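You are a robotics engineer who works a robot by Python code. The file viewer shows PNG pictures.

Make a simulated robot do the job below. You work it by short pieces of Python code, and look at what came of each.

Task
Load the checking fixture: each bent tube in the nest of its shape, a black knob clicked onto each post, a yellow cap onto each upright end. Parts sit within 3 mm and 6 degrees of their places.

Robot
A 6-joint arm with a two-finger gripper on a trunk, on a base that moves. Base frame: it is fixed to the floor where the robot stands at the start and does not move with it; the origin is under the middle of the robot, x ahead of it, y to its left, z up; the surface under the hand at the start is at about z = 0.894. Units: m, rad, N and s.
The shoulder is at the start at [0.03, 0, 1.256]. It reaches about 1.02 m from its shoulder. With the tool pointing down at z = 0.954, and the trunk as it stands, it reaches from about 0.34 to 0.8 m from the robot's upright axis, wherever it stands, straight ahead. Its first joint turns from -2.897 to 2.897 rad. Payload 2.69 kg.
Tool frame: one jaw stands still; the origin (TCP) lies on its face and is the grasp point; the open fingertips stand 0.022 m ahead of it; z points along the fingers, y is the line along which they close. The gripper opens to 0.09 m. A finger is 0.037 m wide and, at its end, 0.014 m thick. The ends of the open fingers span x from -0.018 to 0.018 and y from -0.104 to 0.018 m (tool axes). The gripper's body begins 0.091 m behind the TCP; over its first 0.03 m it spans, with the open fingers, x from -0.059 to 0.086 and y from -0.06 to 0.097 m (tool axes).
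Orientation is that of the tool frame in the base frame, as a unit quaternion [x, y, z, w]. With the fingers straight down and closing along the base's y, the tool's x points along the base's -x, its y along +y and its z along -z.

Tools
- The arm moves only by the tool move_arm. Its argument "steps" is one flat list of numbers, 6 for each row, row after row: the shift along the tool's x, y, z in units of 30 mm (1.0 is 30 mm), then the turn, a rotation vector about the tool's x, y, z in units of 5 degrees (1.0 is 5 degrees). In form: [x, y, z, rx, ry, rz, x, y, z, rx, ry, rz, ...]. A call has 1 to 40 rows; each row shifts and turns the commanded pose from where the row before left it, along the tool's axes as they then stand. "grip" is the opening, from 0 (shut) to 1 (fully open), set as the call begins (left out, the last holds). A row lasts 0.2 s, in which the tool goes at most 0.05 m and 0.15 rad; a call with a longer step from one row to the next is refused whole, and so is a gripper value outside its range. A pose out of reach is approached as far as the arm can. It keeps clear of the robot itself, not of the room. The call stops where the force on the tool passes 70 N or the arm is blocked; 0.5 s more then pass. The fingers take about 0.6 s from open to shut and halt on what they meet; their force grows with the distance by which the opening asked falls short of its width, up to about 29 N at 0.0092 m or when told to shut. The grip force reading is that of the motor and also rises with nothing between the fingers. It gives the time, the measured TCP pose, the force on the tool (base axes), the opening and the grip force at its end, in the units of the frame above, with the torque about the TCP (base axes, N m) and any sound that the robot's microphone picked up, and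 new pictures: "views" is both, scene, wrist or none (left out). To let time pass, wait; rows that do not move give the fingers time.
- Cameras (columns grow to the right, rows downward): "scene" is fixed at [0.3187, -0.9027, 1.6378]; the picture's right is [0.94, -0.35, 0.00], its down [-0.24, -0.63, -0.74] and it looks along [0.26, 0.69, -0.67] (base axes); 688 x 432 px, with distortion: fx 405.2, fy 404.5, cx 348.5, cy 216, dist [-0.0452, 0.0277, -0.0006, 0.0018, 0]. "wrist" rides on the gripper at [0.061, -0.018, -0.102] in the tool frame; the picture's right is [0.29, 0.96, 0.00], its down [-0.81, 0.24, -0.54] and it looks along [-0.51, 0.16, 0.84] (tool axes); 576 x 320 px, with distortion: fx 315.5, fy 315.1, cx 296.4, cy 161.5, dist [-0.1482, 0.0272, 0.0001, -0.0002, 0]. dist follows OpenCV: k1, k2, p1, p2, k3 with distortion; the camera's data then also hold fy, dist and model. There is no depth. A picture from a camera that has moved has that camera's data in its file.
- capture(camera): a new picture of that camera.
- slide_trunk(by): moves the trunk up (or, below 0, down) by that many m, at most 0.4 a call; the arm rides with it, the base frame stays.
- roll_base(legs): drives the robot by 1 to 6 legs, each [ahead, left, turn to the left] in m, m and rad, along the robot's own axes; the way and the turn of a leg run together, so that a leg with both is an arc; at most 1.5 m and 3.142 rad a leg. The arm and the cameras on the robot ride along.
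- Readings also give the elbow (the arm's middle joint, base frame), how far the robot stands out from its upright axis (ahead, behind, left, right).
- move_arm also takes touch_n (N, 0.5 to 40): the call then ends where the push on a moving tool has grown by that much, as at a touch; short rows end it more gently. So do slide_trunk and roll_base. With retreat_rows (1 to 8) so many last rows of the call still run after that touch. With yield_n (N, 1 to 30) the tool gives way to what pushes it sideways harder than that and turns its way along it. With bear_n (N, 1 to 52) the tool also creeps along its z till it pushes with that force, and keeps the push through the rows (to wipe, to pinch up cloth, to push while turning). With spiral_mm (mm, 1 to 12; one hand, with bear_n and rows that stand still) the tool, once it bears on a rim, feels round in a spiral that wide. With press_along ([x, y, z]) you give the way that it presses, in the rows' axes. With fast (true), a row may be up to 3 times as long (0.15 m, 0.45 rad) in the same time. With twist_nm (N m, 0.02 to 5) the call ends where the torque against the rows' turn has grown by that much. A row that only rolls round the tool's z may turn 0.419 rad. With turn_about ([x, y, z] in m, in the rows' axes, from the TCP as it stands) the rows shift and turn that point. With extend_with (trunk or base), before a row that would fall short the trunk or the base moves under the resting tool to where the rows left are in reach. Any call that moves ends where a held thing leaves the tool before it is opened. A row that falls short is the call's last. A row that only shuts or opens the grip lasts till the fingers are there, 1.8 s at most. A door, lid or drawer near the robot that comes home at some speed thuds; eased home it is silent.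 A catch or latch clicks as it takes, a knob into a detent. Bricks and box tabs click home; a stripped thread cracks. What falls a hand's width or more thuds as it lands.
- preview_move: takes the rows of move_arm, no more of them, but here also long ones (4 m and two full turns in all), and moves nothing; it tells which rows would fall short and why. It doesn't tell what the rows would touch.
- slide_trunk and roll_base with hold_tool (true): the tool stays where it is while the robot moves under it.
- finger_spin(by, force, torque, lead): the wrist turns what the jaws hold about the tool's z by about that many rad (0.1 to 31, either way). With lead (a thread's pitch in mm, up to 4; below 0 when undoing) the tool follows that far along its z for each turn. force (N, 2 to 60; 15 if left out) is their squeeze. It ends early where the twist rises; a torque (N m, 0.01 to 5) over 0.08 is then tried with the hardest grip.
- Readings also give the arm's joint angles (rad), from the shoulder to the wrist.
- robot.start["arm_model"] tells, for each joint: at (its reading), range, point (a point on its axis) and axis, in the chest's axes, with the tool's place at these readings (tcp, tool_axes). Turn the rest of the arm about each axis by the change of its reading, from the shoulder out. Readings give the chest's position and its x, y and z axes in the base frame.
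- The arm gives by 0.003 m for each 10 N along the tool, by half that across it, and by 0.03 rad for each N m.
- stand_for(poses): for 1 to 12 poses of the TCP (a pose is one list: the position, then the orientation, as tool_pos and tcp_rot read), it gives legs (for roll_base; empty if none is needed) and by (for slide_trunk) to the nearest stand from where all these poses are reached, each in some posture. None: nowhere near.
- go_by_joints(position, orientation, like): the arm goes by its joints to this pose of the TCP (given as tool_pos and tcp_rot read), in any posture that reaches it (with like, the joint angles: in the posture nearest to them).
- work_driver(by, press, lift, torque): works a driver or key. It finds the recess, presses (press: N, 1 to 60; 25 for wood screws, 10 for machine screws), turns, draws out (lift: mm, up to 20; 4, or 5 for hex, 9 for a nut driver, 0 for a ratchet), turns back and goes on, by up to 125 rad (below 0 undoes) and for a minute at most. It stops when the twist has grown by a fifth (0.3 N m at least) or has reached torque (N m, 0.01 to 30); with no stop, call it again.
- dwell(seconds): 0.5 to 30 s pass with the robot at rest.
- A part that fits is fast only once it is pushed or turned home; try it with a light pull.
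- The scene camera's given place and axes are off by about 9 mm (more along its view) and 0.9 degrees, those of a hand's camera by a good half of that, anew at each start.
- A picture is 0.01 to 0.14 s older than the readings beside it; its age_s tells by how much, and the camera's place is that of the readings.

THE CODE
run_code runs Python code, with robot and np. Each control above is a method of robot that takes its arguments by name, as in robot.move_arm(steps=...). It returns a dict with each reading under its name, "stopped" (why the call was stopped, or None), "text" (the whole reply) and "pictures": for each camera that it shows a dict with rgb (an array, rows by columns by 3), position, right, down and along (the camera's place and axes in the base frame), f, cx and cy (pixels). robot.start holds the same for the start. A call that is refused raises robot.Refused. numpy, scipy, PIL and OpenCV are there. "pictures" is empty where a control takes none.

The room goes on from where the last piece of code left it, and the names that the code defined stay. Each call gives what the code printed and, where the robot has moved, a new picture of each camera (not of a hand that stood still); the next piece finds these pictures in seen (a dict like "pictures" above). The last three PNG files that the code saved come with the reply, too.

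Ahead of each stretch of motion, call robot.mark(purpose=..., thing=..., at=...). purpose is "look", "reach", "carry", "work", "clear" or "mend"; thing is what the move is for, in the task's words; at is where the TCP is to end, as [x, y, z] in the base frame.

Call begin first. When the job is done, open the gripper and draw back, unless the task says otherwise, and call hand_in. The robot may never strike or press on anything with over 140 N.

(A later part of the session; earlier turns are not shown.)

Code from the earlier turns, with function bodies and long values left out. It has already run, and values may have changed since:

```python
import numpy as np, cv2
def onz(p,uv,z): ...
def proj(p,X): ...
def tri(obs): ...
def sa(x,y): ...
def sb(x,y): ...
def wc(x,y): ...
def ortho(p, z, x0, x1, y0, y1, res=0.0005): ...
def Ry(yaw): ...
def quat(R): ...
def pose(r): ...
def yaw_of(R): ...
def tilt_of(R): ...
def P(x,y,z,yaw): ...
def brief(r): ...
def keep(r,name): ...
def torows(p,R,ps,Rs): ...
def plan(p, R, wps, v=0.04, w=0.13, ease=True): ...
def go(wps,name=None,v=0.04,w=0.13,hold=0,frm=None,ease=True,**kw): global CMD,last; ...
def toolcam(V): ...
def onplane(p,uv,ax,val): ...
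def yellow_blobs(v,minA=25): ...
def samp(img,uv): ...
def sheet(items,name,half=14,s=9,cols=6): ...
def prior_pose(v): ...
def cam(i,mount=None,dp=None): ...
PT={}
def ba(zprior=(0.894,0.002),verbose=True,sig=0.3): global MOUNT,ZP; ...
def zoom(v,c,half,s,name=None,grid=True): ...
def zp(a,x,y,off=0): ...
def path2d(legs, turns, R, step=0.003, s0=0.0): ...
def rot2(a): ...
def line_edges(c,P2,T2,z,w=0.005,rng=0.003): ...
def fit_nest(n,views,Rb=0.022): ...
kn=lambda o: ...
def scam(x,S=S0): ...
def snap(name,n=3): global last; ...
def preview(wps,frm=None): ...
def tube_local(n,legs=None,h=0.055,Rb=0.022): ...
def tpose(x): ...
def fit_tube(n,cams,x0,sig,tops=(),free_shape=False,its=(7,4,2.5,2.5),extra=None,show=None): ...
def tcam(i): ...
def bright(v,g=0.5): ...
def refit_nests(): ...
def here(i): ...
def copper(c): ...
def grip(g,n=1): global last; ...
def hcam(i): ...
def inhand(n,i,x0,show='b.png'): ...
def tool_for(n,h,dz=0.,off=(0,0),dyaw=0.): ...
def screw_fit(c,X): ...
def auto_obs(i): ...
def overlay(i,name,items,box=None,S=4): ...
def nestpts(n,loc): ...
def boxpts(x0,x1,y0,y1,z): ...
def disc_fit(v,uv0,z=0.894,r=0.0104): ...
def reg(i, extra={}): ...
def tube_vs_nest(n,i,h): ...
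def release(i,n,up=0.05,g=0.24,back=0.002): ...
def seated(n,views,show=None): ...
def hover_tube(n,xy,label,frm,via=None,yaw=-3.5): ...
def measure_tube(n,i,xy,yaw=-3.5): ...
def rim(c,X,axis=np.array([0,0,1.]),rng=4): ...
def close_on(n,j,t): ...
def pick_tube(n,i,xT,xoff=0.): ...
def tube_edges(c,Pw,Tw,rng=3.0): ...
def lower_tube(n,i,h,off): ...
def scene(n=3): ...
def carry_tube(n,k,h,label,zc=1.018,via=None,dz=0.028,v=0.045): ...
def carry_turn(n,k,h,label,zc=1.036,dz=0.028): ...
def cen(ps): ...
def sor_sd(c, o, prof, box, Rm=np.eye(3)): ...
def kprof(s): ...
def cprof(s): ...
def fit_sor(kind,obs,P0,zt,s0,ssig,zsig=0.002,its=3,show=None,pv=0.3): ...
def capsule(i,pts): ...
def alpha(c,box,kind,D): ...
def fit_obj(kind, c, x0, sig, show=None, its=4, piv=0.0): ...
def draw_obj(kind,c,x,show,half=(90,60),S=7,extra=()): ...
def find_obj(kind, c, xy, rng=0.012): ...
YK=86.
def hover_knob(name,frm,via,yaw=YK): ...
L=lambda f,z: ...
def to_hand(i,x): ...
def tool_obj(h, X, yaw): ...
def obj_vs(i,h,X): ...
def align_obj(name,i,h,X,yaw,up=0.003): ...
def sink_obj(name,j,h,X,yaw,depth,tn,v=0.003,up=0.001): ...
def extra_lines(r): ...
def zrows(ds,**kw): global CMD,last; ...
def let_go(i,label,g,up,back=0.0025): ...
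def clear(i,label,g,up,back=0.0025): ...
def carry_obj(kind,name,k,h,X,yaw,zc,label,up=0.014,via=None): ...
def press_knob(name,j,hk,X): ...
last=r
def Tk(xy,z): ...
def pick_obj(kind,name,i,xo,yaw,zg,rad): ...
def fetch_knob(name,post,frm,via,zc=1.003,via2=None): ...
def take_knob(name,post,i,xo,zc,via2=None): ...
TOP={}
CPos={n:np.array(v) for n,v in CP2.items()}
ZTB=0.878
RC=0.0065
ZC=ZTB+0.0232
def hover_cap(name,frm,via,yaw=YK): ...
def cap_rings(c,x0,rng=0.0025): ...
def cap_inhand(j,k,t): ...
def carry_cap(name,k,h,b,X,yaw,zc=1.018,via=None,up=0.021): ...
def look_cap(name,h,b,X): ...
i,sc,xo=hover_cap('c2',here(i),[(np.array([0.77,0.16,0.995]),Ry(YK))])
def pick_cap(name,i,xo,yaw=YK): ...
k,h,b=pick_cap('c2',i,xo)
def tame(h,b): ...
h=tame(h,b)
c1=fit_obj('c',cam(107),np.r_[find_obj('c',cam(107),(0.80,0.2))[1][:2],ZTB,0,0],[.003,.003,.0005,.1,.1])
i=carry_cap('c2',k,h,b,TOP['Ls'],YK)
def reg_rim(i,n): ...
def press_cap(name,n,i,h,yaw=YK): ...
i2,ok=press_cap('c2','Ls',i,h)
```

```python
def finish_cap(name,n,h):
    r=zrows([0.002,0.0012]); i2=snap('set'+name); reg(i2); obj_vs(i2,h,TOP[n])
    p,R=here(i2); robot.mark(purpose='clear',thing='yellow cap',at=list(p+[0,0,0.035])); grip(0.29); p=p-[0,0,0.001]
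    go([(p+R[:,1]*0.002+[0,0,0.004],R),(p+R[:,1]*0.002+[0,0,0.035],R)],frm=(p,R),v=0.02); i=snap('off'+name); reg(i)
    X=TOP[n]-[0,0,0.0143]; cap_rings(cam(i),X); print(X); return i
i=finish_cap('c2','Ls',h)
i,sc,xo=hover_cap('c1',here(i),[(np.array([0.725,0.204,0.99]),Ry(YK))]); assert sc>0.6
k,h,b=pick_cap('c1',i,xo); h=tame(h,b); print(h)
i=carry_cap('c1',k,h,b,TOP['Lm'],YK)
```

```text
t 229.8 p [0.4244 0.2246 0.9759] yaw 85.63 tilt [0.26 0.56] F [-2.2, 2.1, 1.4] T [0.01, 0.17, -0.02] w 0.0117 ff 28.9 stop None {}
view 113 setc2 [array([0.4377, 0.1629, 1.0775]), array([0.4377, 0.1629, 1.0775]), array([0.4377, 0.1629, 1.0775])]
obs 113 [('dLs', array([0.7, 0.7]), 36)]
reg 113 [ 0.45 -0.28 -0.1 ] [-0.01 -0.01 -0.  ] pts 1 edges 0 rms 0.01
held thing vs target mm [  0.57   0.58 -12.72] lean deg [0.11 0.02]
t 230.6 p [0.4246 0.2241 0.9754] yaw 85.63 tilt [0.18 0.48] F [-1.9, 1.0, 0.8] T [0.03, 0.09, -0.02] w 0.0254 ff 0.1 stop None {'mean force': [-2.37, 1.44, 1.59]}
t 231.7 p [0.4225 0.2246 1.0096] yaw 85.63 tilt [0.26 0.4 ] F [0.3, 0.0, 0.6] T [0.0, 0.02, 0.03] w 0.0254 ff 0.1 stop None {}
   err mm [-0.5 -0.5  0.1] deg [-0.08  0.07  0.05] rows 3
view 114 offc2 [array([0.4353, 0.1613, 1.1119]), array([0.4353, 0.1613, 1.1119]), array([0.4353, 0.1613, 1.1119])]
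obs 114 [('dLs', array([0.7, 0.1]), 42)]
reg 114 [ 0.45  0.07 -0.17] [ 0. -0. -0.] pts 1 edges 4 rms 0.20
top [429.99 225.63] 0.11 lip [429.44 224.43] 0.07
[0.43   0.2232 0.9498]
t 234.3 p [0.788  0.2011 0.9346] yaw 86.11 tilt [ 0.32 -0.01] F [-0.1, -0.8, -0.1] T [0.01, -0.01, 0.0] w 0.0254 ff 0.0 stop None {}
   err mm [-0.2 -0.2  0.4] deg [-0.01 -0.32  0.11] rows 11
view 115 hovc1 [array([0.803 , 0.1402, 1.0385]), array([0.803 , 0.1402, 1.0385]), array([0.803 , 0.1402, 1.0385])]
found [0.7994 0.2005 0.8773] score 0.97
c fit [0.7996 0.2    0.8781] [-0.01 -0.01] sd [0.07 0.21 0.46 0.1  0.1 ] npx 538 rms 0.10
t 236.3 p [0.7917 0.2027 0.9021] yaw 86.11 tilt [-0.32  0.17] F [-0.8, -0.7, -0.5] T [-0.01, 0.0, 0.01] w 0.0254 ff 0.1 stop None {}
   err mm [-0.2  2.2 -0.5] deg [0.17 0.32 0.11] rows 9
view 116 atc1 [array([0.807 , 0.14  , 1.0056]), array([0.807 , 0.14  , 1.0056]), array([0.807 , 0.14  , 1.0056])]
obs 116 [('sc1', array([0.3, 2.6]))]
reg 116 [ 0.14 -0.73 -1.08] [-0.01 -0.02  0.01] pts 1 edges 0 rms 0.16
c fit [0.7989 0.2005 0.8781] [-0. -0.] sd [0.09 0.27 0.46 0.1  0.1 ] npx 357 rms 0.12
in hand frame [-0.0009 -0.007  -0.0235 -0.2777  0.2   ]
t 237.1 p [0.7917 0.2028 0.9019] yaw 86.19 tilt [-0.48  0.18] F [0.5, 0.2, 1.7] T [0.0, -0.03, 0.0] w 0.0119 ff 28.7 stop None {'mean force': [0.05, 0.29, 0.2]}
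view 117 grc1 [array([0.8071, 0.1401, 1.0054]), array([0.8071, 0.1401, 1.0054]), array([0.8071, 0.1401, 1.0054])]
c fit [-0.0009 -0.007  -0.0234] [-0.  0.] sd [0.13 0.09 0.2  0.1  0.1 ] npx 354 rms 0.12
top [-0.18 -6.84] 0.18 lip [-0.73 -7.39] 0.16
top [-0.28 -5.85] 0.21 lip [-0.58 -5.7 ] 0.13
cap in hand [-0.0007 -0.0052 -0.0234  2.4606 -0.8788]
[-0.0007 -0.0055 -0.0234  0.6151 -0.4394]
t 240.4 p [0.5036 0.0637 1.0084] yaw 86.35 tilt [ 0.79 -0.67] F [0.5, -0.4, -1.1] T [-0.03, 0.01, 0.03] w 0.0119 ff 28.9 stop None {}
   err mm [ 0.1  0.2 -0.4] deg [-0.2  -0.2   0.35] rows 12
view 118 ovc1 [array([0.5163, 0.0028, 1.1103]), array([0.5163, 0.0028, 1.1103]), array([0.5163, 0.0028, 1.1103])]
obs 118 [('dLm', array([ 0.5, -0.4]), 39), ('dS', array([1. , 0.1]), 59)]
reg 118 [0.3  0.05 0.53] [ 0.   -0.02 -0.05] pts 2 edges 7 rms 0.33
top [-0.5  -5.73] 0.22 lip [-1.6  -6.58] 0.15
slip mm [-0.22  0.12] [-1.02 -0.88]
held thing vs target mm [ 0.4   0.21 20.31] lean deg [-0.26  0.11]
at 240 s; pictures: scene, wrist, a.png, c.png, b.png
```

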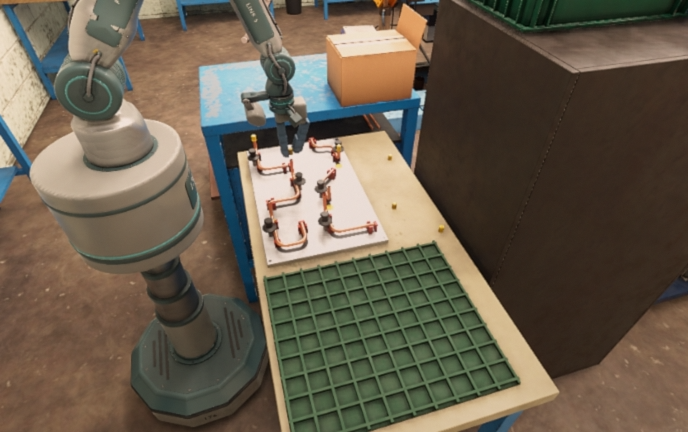

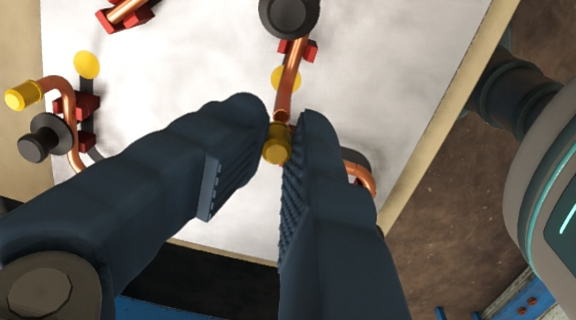

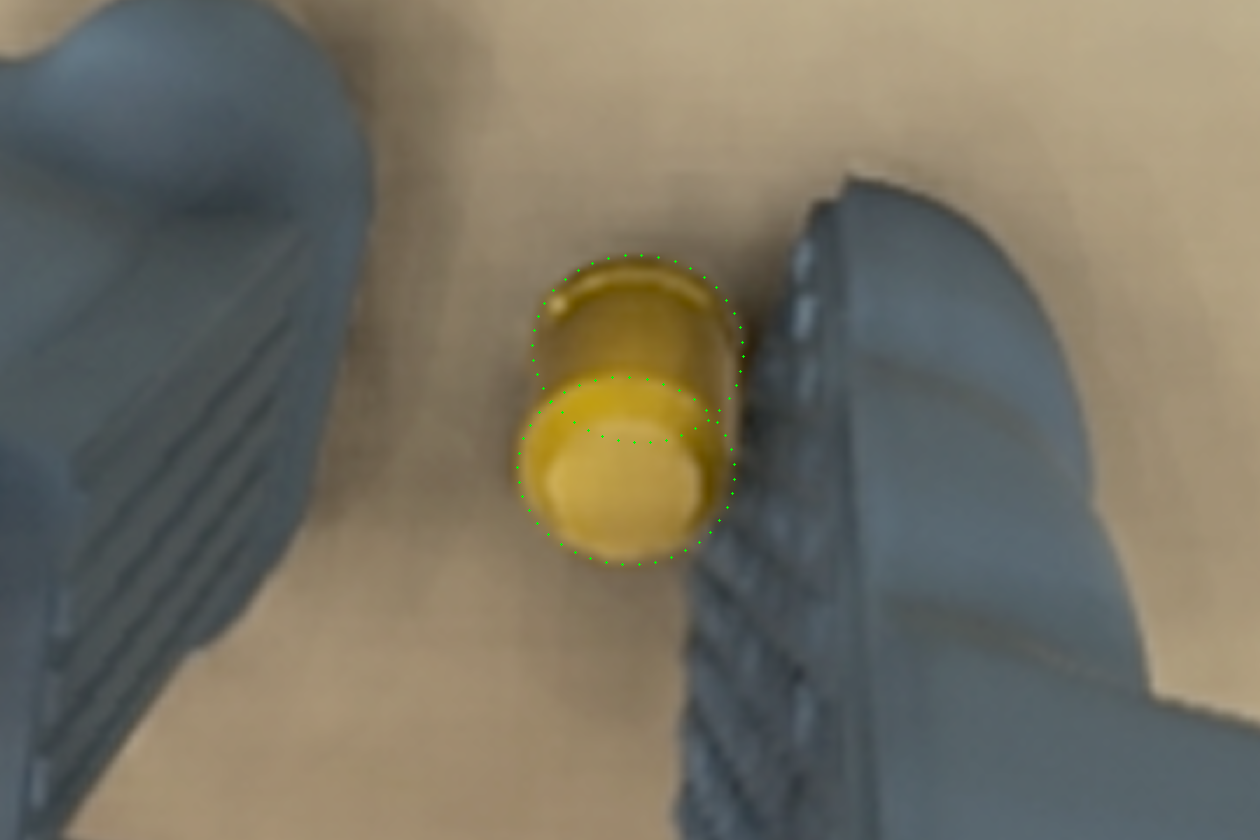

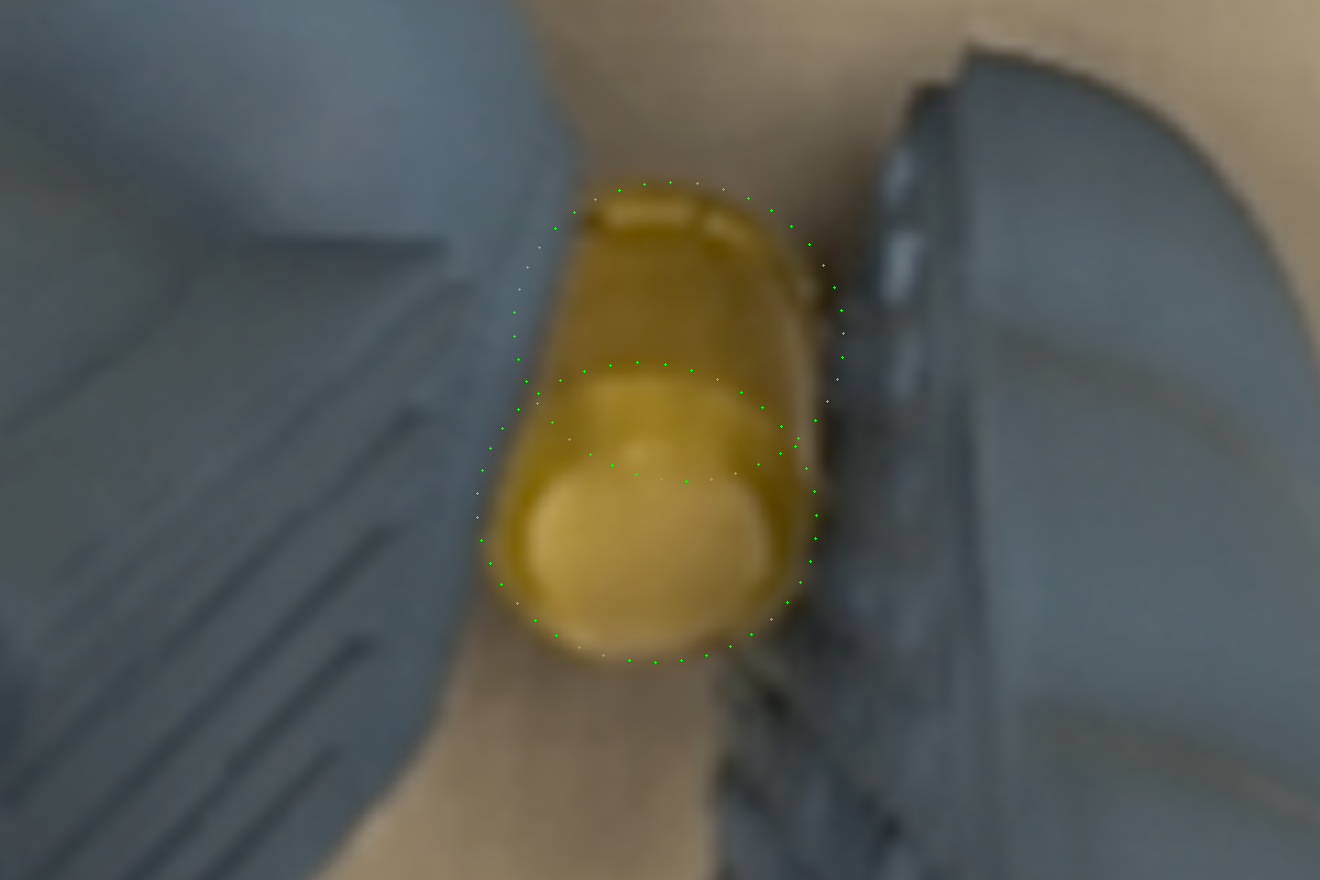

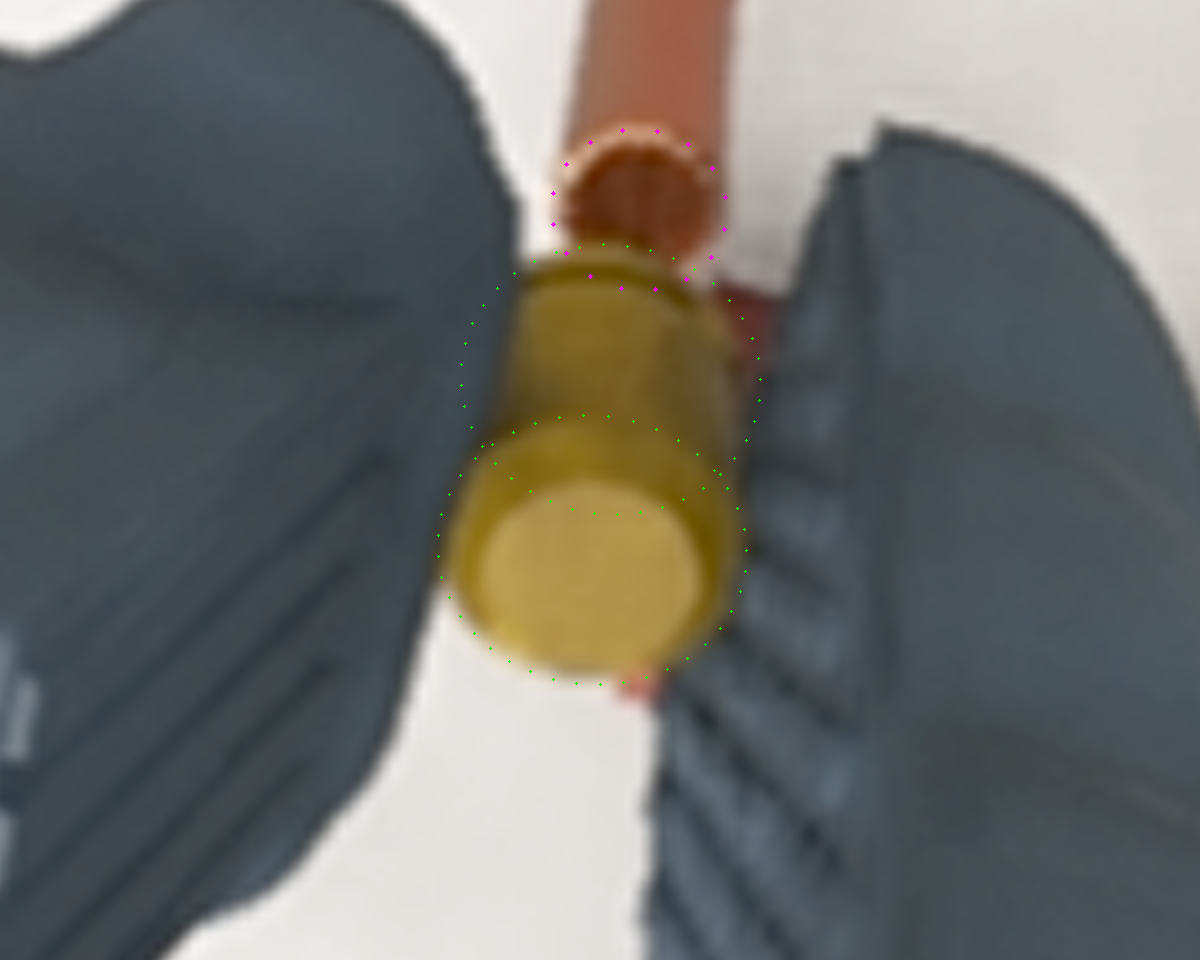

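```python
i2,ok=press_cap('c1','Lm',i,h)
print(ok)
```

```text
rim off px [0.  0.6] 0.64
obs 118 [('dLm', array([-0. , -0.2]), 40), ('dS', array([0.1, 0.2]), 59)]
reg 118 [ 0.34 -0.15  0.39] [ 0.04 -0.04 -0.02] pts 3 edges 7 rms 0.56
held thing vs target mm [ 0.44  0.03 20.17] lean deg [-0.27  0.08]
t 241.5 p [0.5028 0.0634 0.9918] yaw 85.70 tilt [ 0.71 -0.43] F [-1.1, 0.1, -0.5] T [0.0, -0.03, 0.0] w 0.0119 ff 28.9 stop None {}
   err mm [-0.7 -0.1 -0. ] deg [ 0.05 -0.13 -0.3 ] rows 5
view 119 nearc1 [array([0.5146, 0.0015, 1.0939]), array([0.5146, 0.0015, 1.0939]), array([0.5146, 0.0015, 1.0939])]
obs 119 [('dLm', array([-0.2, -0.3]), 39), ('dS', array([-0. , -0.3]), 60)]
reg 119 [-0.14  0.15  0.07] [-0.    0.01  0.  ] pts 2 edges 7 rms 0.26
held thing vs target mm [-1.06 -0.35  3.4 ] lean deg [-0.18  0.02]
t 243.7 p [0.5028 0.0642 0.9747] yaw 86.11 tilt [ 0.23 -0.41] F [-0.5, -0.1, 1.9] T [-0.03, 0.09, -0.03] w 0.0119 ff 29.0 stop stopped in row 9: the force on the tool changed by as much as was asked; the commanded pose now lies on the row's line, as far along as the tool got {'heard': 'snap'}
   err mm [-0.7  0.7  6.9] deg [0.07 0.35 0.11] rows 9
   >> heard: snap
view 120 onc1 [array([0.5175, 0.0021, 1.0777]), array([0.5175, 0.0021, 1.0777]), array([0.5175, 0.0021, 1.0777])]
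obs 120 [('dLm', array([-0. ,  0.9]), 38), ('dS', array([0.1, 1.2]), 59)]
reg 120 [ 0.12 -0.51 -0.2 ] [-0.02  0.01 -0.03] pts 2 edges 6 rms 0.27
held thing vs target mm [ -0.18  -0.3  -13.51] lean deg [0.32 0.02]
top [-0.3  -5.83] 0.23 lip [-1.55 -5.58] 0.14
t 244.8 p [0.5026 0.0622 0.9755] yaw 86.11 tilt [ 0.15 -0.33] F [-1.4, -0.6, -3.7] T [0.07, 0.09, 0.02] w 0.0119 ff 29.1 stop None {'mean force': [-1.26, -0.27, -2.92]}
   >> mean force: [-1.26, -0.27, -2.92]
view 121 pullc1 [array([0.5171, 0.0012, 1.078 ]), array([0.5171, 0.0012, 1.078 ]), array([0.5171, 0.0012, 1.078 ])]
obs 121 [('dLm', array([ 0.6, -0.3]), 36), ('dS', array([ 1.2, -0. ]), 59)]
reg 121 [0.37 0.04 0.45] [-0.01 -0.02 -0.03] pts 2 edges 6 rms 0.37
held thing vs target mm [ -0.3   -0.93 -12.2 ] lean deg [ 0.35 -0.19]
True
at 245 s; pictures: scene, wrist, a.png
```

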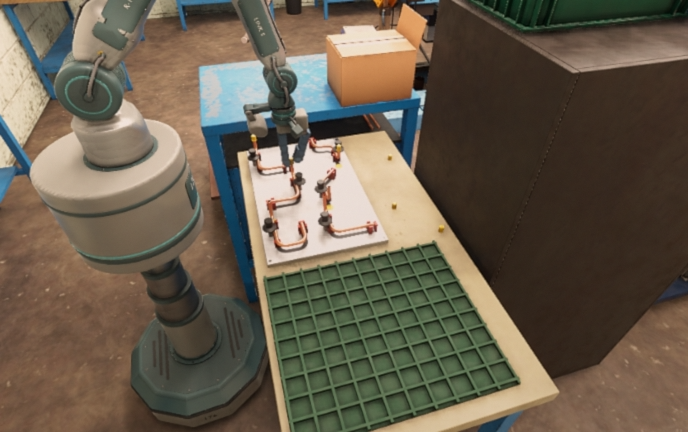

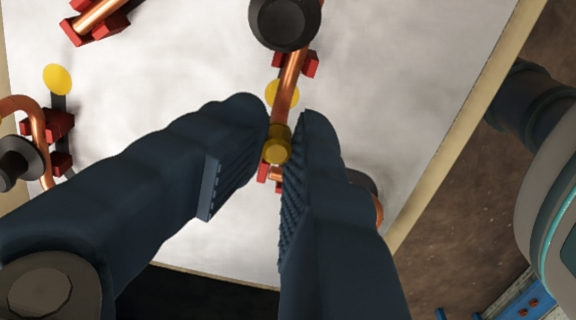

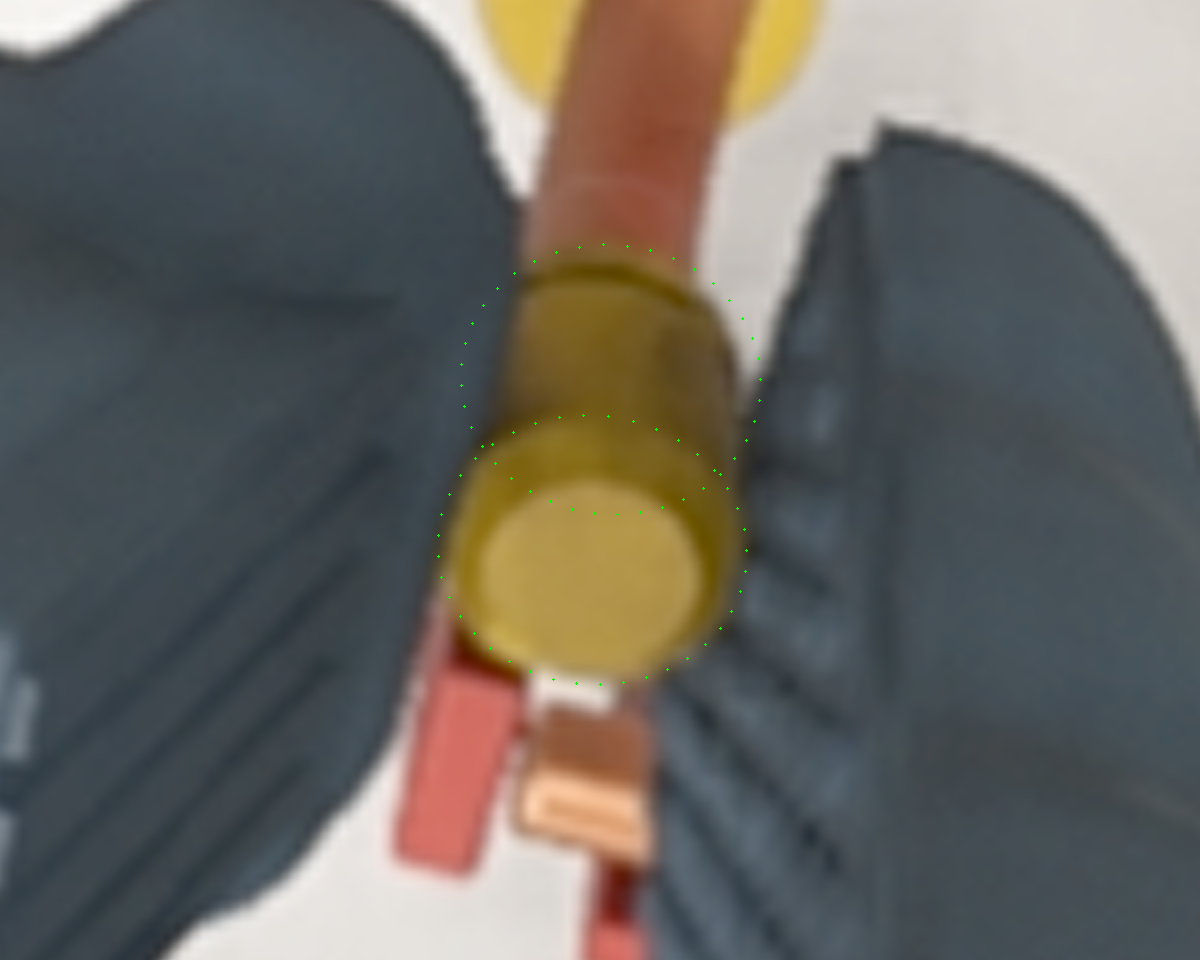

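```python
i=finish_cap('c1','Lm',h)
print(i, here(i)[0], CPos)
```

```text
t 245.6 p [0.5036 0.0627 0.9741] yaw 86.11 tilt [ 0.23 -0.41] F [-1.4, 0.8, 1.4] T [0.0, 0.07, 0.02] w 0.0119 ff 29.2 stop None {}
view 122 setc1 [array([0.5181, 0.0016, 1.0775]), array([0.5181, 0.0016, 1.0775]), array([0.5181, 0.0016, 1.0775])]
obs 122 [('dLm', array([-0.6, -0.8]), 38), ('dS', array([-0.2, -0.1]), 59)]
reg 122 [-0.4   0.18  0.3 ] [ 0.    0.02 -0.05] pts 2 edges 6 rms 0.41
held thing vs target mm [ -0.07  -0.6  -13.4 ] lean deg [ 0.35 -0.01]
t 246.2 p [0.5036 0.0635 0.9748] yaw 86.11 tilt [ 0.23 -0.41] F [-0.2, -0.5, -0.3] T [0.0, 0.04, 0.0] w 0.0254 ff 0.0 stop None {'mean force': [-1.03, 0.51, 1.17]}
t 247.3 p [0.5016 0.064  1.0091] yaw 86.11 tilt [ 0.23 -0.41] F [-1.1, 0.2, -0.5] T [-0.04, 0.04, 0.02] w 0.0254 ff 0.0 stop None {}
   err mm [0.  1.  0.6] deg [0.06 0.   0.09] rows 3
view 123 offc1 [array([0.5154, 0.0025, 1.112 ]), array([0.5154, 0.0025, 1.112 ]), array([0.5154, 0.0025, 1.112 ])]
obs 123 [('dLm', array([0.2, 1.2]), 41), ('dS', array([0.3, 1.5]), 59)]
reg 123 [ 0.3  -0.76 -0.2 ] [-0.02  0.01 -0.05] pts 2 edges 5 rms 0.30
top [508.21  63.64] 0.14 lip [507.91  61.24] 0.10
[0.5092 0.0621 0.9501]
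123 [0.5019 0.0631 1.0087] {'c1': array([0.7994, 0.2005]), 'c2': array([0.8349, 0.1957]), 'c3': array([0.8366, 0.0798]), 'c4': array([ 0.7429, -0.0615]), 'c5': array([ 0.7472, -0.1405]), 'c6': array([ 0.8247, -0.2668])}
at 247 s; pictures: scene, wrist
```

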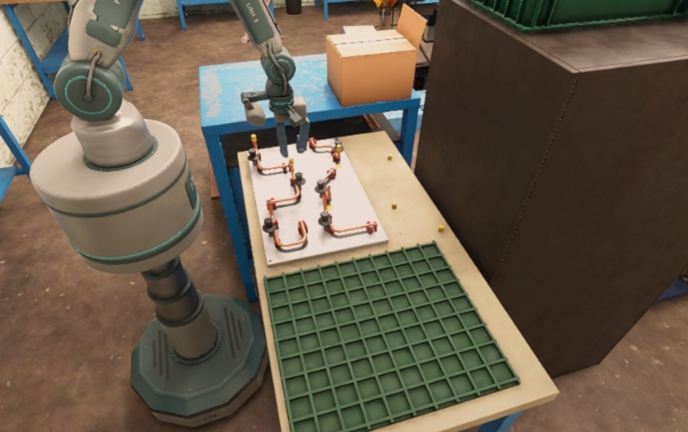

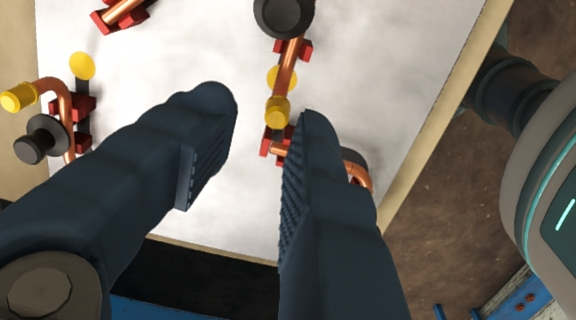

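```python
print(Ry(52))
```

```text
[[-0.6157 -0.788   0.    ]
 [-0.788   0.6157  0.    ]
 [ 0.      0.     -1.    ]]
at 247 s; pictures: none, as the robot has not moved
```

```python
Y2=52
R=Ry(Y2); g=np.r_[CPos['c3'],ZC]+R[:,1]*(RC+0.0007)
preview([(np.array([0.70,0.075,1.012]),Ry(62)),(np.array([0.79,0.083,0.995]),R),(g,R),(np.r_[TOP['J'][:2],1.018],R),(np.r_[TOP['J'][:2],0.973],R)])
print(g)
```

```text
every row is in reach
[0.8309 0.0843 0.9012]
at 247 s; pictures: scene, wrist
```

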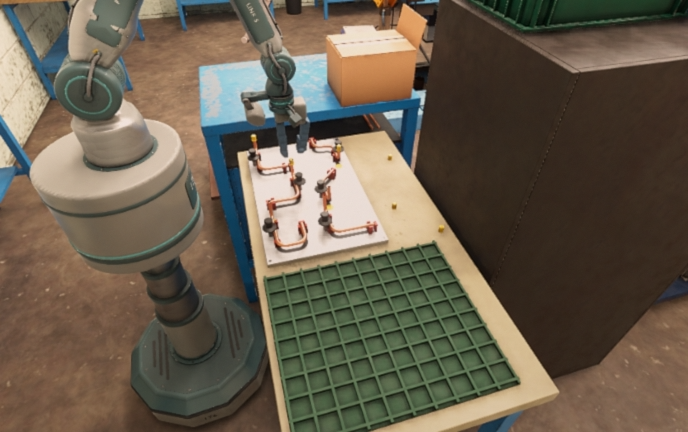

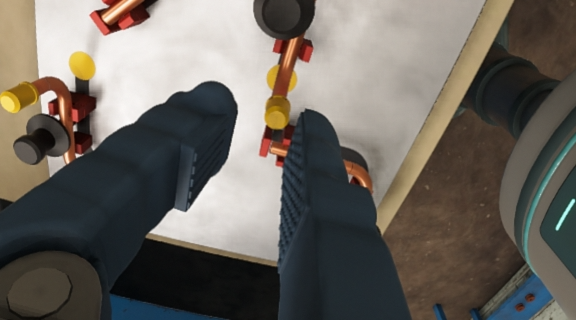

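```python
i,sc,xo=hover_cap('c3',here(i),[(np.array([0.66,0.073,1.016]),Ry(66)),(np.array([0.785,0.083,1.0]),Ry(Y2))],Y2); print(sc,xo)
```

```text
t 249.8 p [0.8274 0.0873 0.936 ] yaw 51.95 tilt [-0.05 -0.15] F [-0.2, 0.2, 0.6] T [-0.01, 0.0, 0.05] w 0.0254 ff 0.2 stop None {}
   err mm [-0.4  0.6  1.8] deg [-0.15  0.05 -0.05] rows 11
view 124 hovc3 [array([0.8044, 0.0283, 1.0392]), array([0.8044, 0.0283, 1.0392]), array([0.8044, 0.0283, 1.0392])]
found [0.8346 0.0798 0.8773] score 0.61
c fit [0.8351 0.0803 0.8787] [-0.02  0.02] sd [0.16 0.25 0.68 0.1  0.1 ] npx 602 rms 0.11
0.6144578313253012 [ 0.8351  0.0803  0.8787 -0.0159  0.0225]
at 250 s; pictures: scene, wrist, a.png
```

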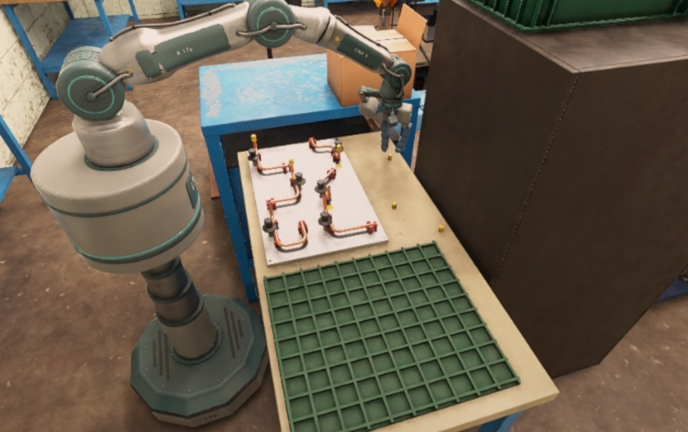

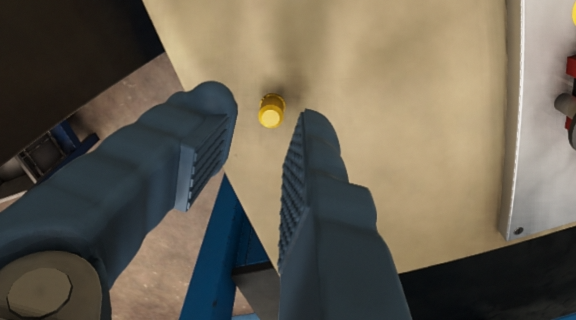

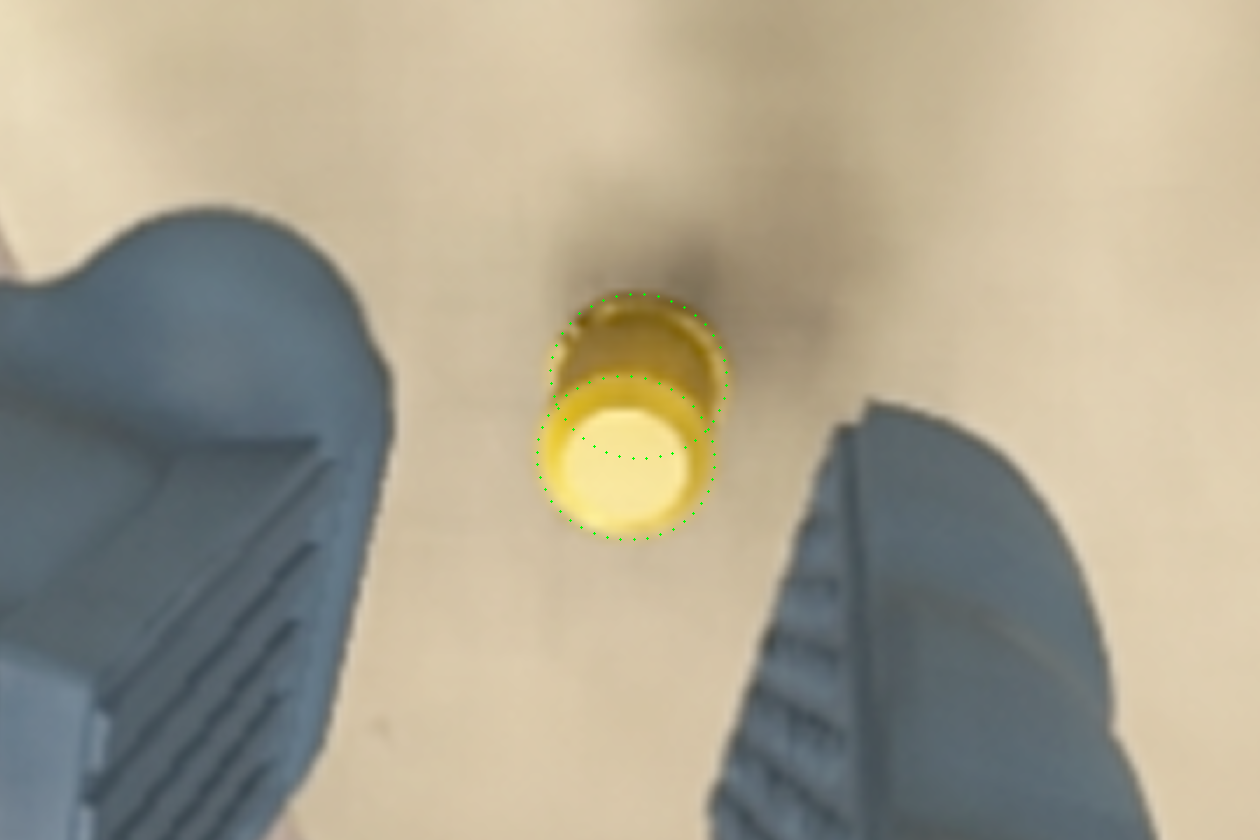

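```python
k,h,b=pick_cap('c3',i,xo,Y2); h=tame(h,b); print(h)
```

```text
t 251.7 p [0.8296 0.0828 0.9022] yaw 51.95 tilt [ 0.05 -0.1 ] F [0.2, -0.4, -0.1] T [-0.03, 0.02, -0.04] w 0.0254 ff 0.1 stop None {}
   err mm [ 0.6 -2.2 -1. ] deg [-0.1  -0.05 -0.05] rows 9
view 125 atc3 [array([0.8066, 0.0252, 1.0049]), array([0.8066, 0.0252, 1.0049]), array([0.8066, 0.0252, 1.0049])]
obs 125 [('sc1', array([ 1.4, -0.9]))]
reg 125 [0.88 0.27 0.06] [ 0.    0.   -0.04] pts 1 edges 0 rms 0.24
c fit [0.8359 0.0795 0.8785] [-0.02  0.01] sd [0.23 0.31 0.64 0.1  0.1 ] npx 443 rms 0.10
in hand frame [-0.     -0.0068 -0.0238  0.1193 -0.0187]
t 252.7 p [0.83   0.0829 0.9027] yaw 52.10 tilt [0.05 0.15] F [0.4, -0.1, -1.3] T [0.04, -0.01, 0.0] w 0.0119 ff 28.8 stop None {'mean force': [-0.01, -0.01, -0.06]}
view 126 grc3 [array([0.808 , 0.0254, 1.0042]), array([0.808 , 0.0254, 1.0042]), array([0.808 , 0.0254, 1.0042])]
c fit [-0.0001 -0.0068 -0.0237] [0.   0.02] sd [0.15 0.06 0.21 0.1  0.1 ] npx 442 rms 0.10
top [-0.03 -7.06] 0.19 lip [-0.23 -6.31] 0.16
top [-0.33 -5.8 ] 0.22 lip [-0.83 -5.6 ] 0.09
cap in hand [-0.0007 -0.0062 -0.0237 -1.9333  1.0545]
[-0.0007 -0.0058 -0.0237 -0.4833  0.5273]
at 253 s; pictures: scene, wrist, a.png, c.png
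```

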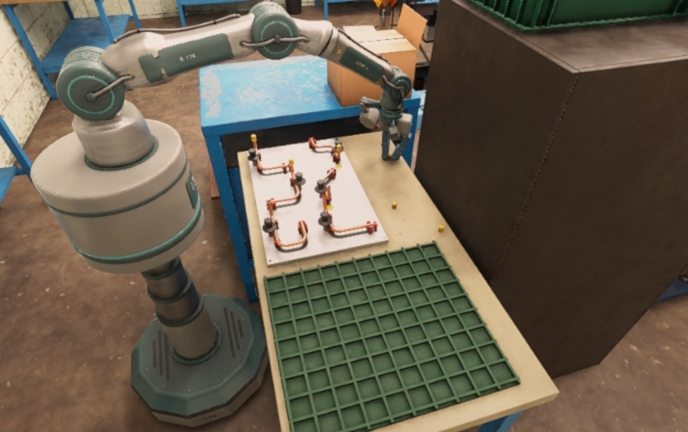

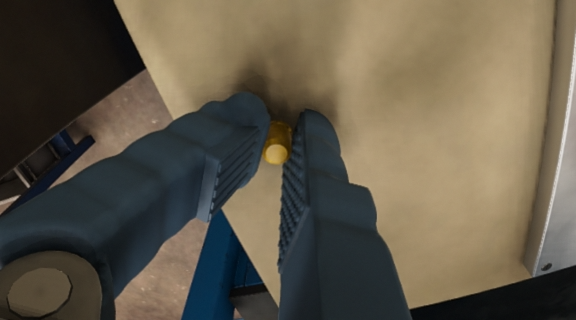

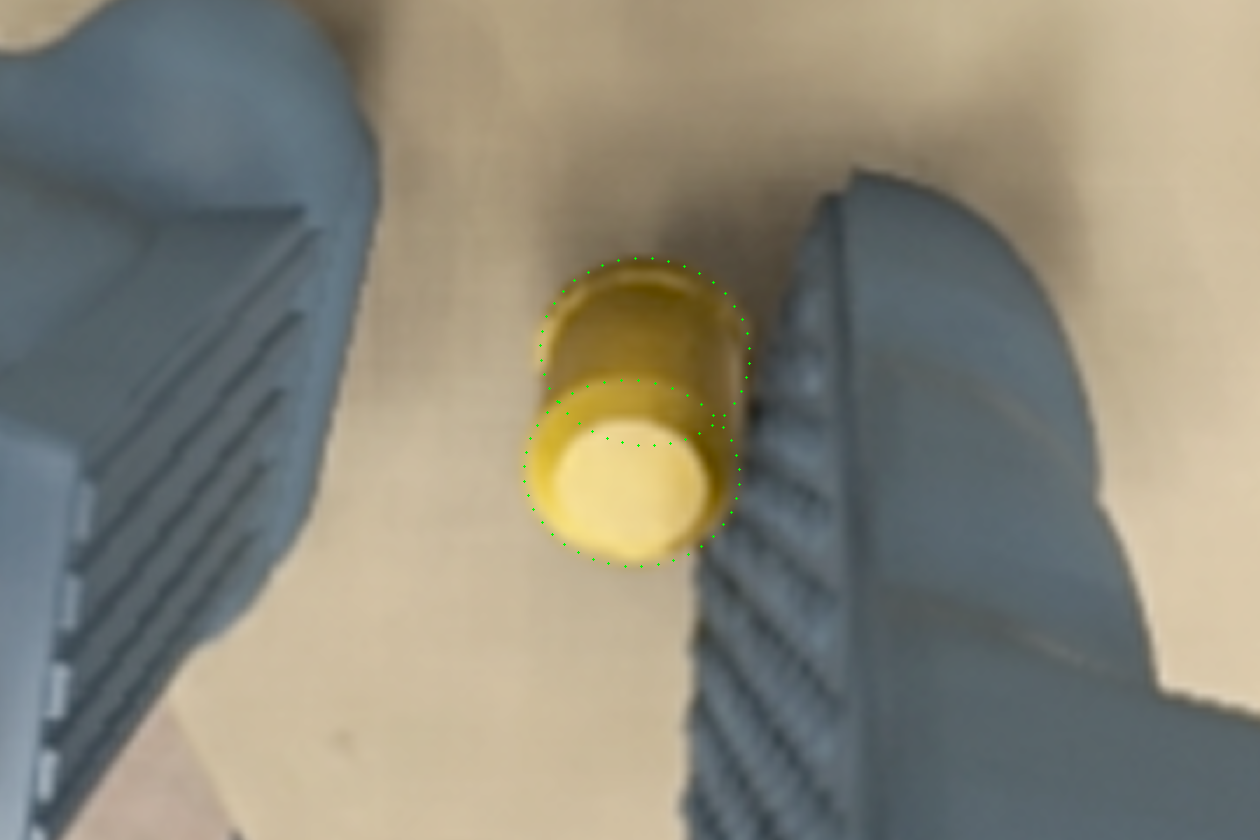

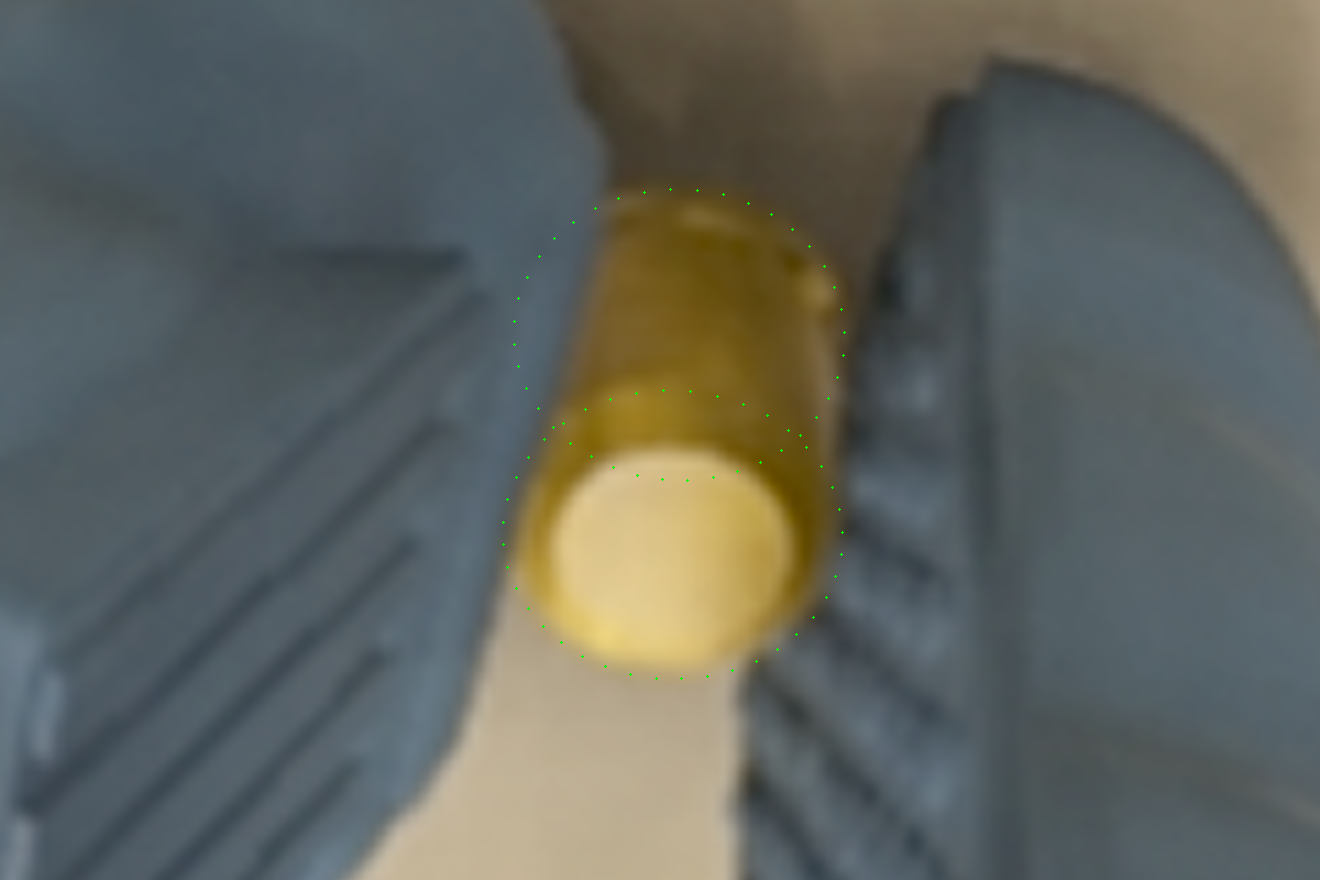

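```python
i=carry_cap('c3',k,h,b,TOP['J'],Y2)
```

```text
t 256.1 p [ 0.568  -0.0873  1.0095] yaw 52.21 tilt [0.16 0.72] F [0.6, 0.7, 0.5] T [-0.01, 0.01, 0.04] w 0.0119 ff 29.0 stop None {}
   err mm [-0.1  1.1  0.2] deg [ 0.   -0.22  0.21] rows 12
view 127 ovc3 [array([ 0.5459, -0.1481,  1.1116]), array([ 0.5459, -0.1481,  1.1116]), array([ 0.5459, -0.1481,  1.1116])]
obs 127 [('dJ', array([-0.6,  0.1]), 54), ('dLl', array([-0.7, -0.3]), 42), ('dS', array([-0.5,  0.2]), 42)]
reg 127 [-0.3   0.28 -0.25] [ 0.01  0.03 -0.03] pts 3 edges 30 rms 0.24
top [-0.42 -5.65] 0.22 lip [-1.87 -7.  ] 0.12
slip mm [-0.08  0.15] [-1.03 -1.4 ]
held thing vs target mm [ 0.09  1.29 20.99] lean deg [-0.12  0.02]
at 256 s; pictures: scene, wrist, b.png
```

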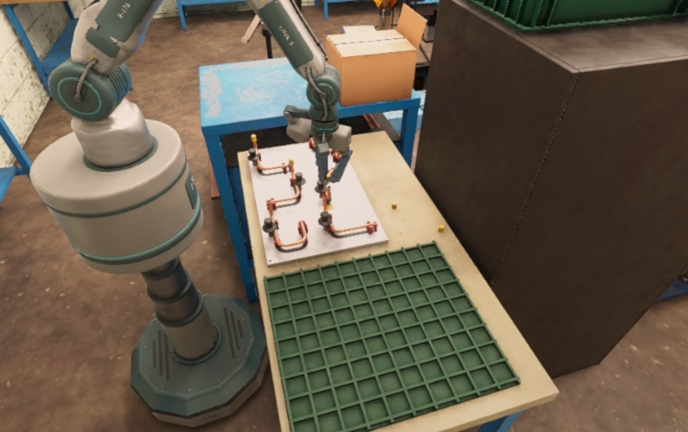

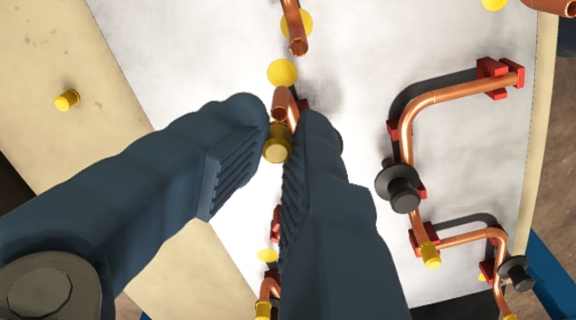

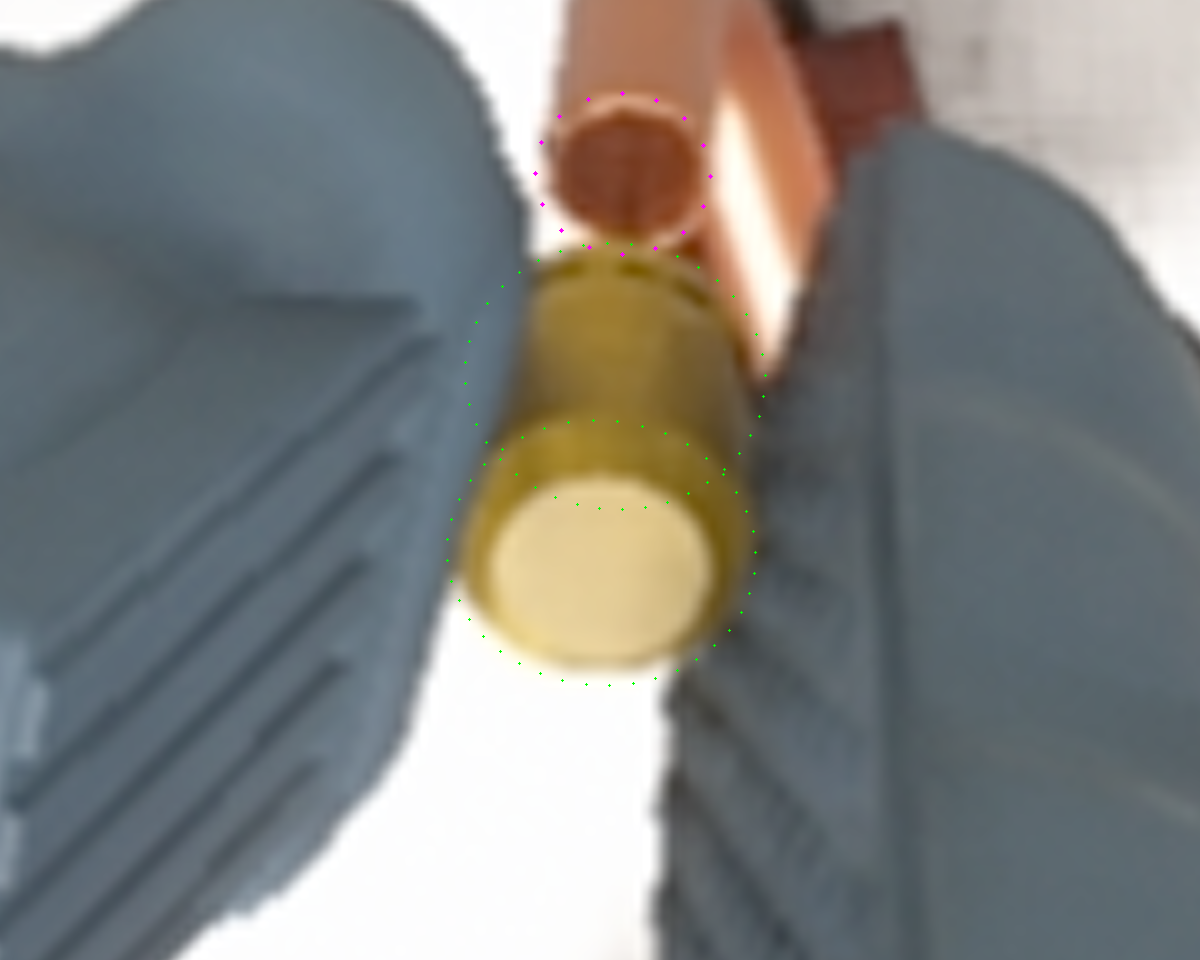

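```python
i2,ok=press_cap('c3','J',i,h,Y2); print(ok)
```

```text
rim off px [0.6 0.1] 0.71
obs 127 [('dJ', array([0.1, 0.2]), 55), ('dLl', array([-0.1, -0.1]), 42), ('dS', array([-0.1,  0. ]), 42)]
reg 127 [-0.14  0.19 -0.29] [ 0.02  0.06 -0.02] pts 4 edges 30 rms 0.36
held thing vs target mm [ 0.23  1.21 20.95] lean deg [-0.09  0.  ]
t 257.3 p [ 0.5681 -0.0888  0.9912] yaw 52.21 tilt [0.16 0.72] F [-0.5, 0.2, -0.9] T [0.01, -0.01, -0.03] w 0.0119 ff 28.9 stop None {}
   err mm [ 0.  -0.4 -1.1] deg [ 0.   -0.22  0.21] rows 5
view 128 nearc3 [array([ 0.544 , -0.1492,  1.0942]), array([ 0.544 , -0.1492,  1.0942]), array([ 0.544 , -0.1492,  1.0942])]
obs 128 [('dJ', array([-0.8,  0.7]), 51), ('dLl', array([-1.1,  0.7]), 40), ('dS', array([-1. , -0.2]), 43)]
reg 128 [-0.7  -0.3   0.52] [0.05 0.08 0.03] pts 3 edges 33 rms 0.27
held thing vs target mm [-1.1  -0.58  3.92] lean deg [-0.14 -0.04]
t 259.7 p [ 0.5679 -0.0877  0.9741] yaw 51.80 tilt [0.01 0.77] F [-0.9, -0.9, 2.4] T [0.05, 0.0, 0.02] w 0.0119 ff 28.2 stop stopped in row 9: the force on the tool changed by as much as was asked; the commanded pose now lies on the row's line, as far along as the tool got {'heard': 'snap'}
   err mm [-0.2  0.7  5.8] deg [ 0.06 -0.06 -0.2 ] rows 10
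   >> heard: snap
view 129 onc3 [array([ 0.545 , -0.1487,  1.0764]), array([ 0.545 , -0.1487,  1.0764]), array([ 0.545 , -0.1487,  1.0764])]
obs 129 [('dJ', array([0.6, 0.6]), 46), ('dLl', array([0.5, 0.4]), 38), ('dS', array([ 0.1, -0. ]), 42)]
reg 129 [ 0.22 -0.45  0.26] [ 0.05  0.05 -0.02] pts 3 edges 30 rms 0.32
held thing vs target mm [  0.3    0.07 -13.76] lean deg [-0.06 -0.13]
top [-0.37 -5.7 ] 0.22 lip [-1.67 -5.85] 0.10
t 260.8 p [ 0.5672 -0.0874  0.9759] yaw 51.80 tilt [-0.14  0.82] F [-0.7, 0.6, -3.6] T [0.04, 0.04, -0.01] w 0.0119 ff 28.8 stop None {'mean force': [-0.38, 0.9, -2.96]}
   >> mean force: [-0.38, 0.9, -2.96]
view 130 pullc3 [array([ 0.5454, -0.1479,  1.0783]), array([ 0.5454, -0.1479,  1.0783]), array([ 0.5454, -0.1479,  1.0783])]
obs 130 [('dJ', array([0.4, 1.3]), 49), ('dLl', array([0.1, 1.1]), 38), ('dS', array([0.4, 0.4]), 47)]
reg 130 [-0.07 -0.69 -0.  ] [ 0.01  0.01 -0.05] pts 3 edges 31 rms 0.24
held thing vs target mm [ -0.37   0.4  -12.21] lean deg [ 0.05 -0.11]
True
at 261 s; pictures: scene, wrist, a.png
```

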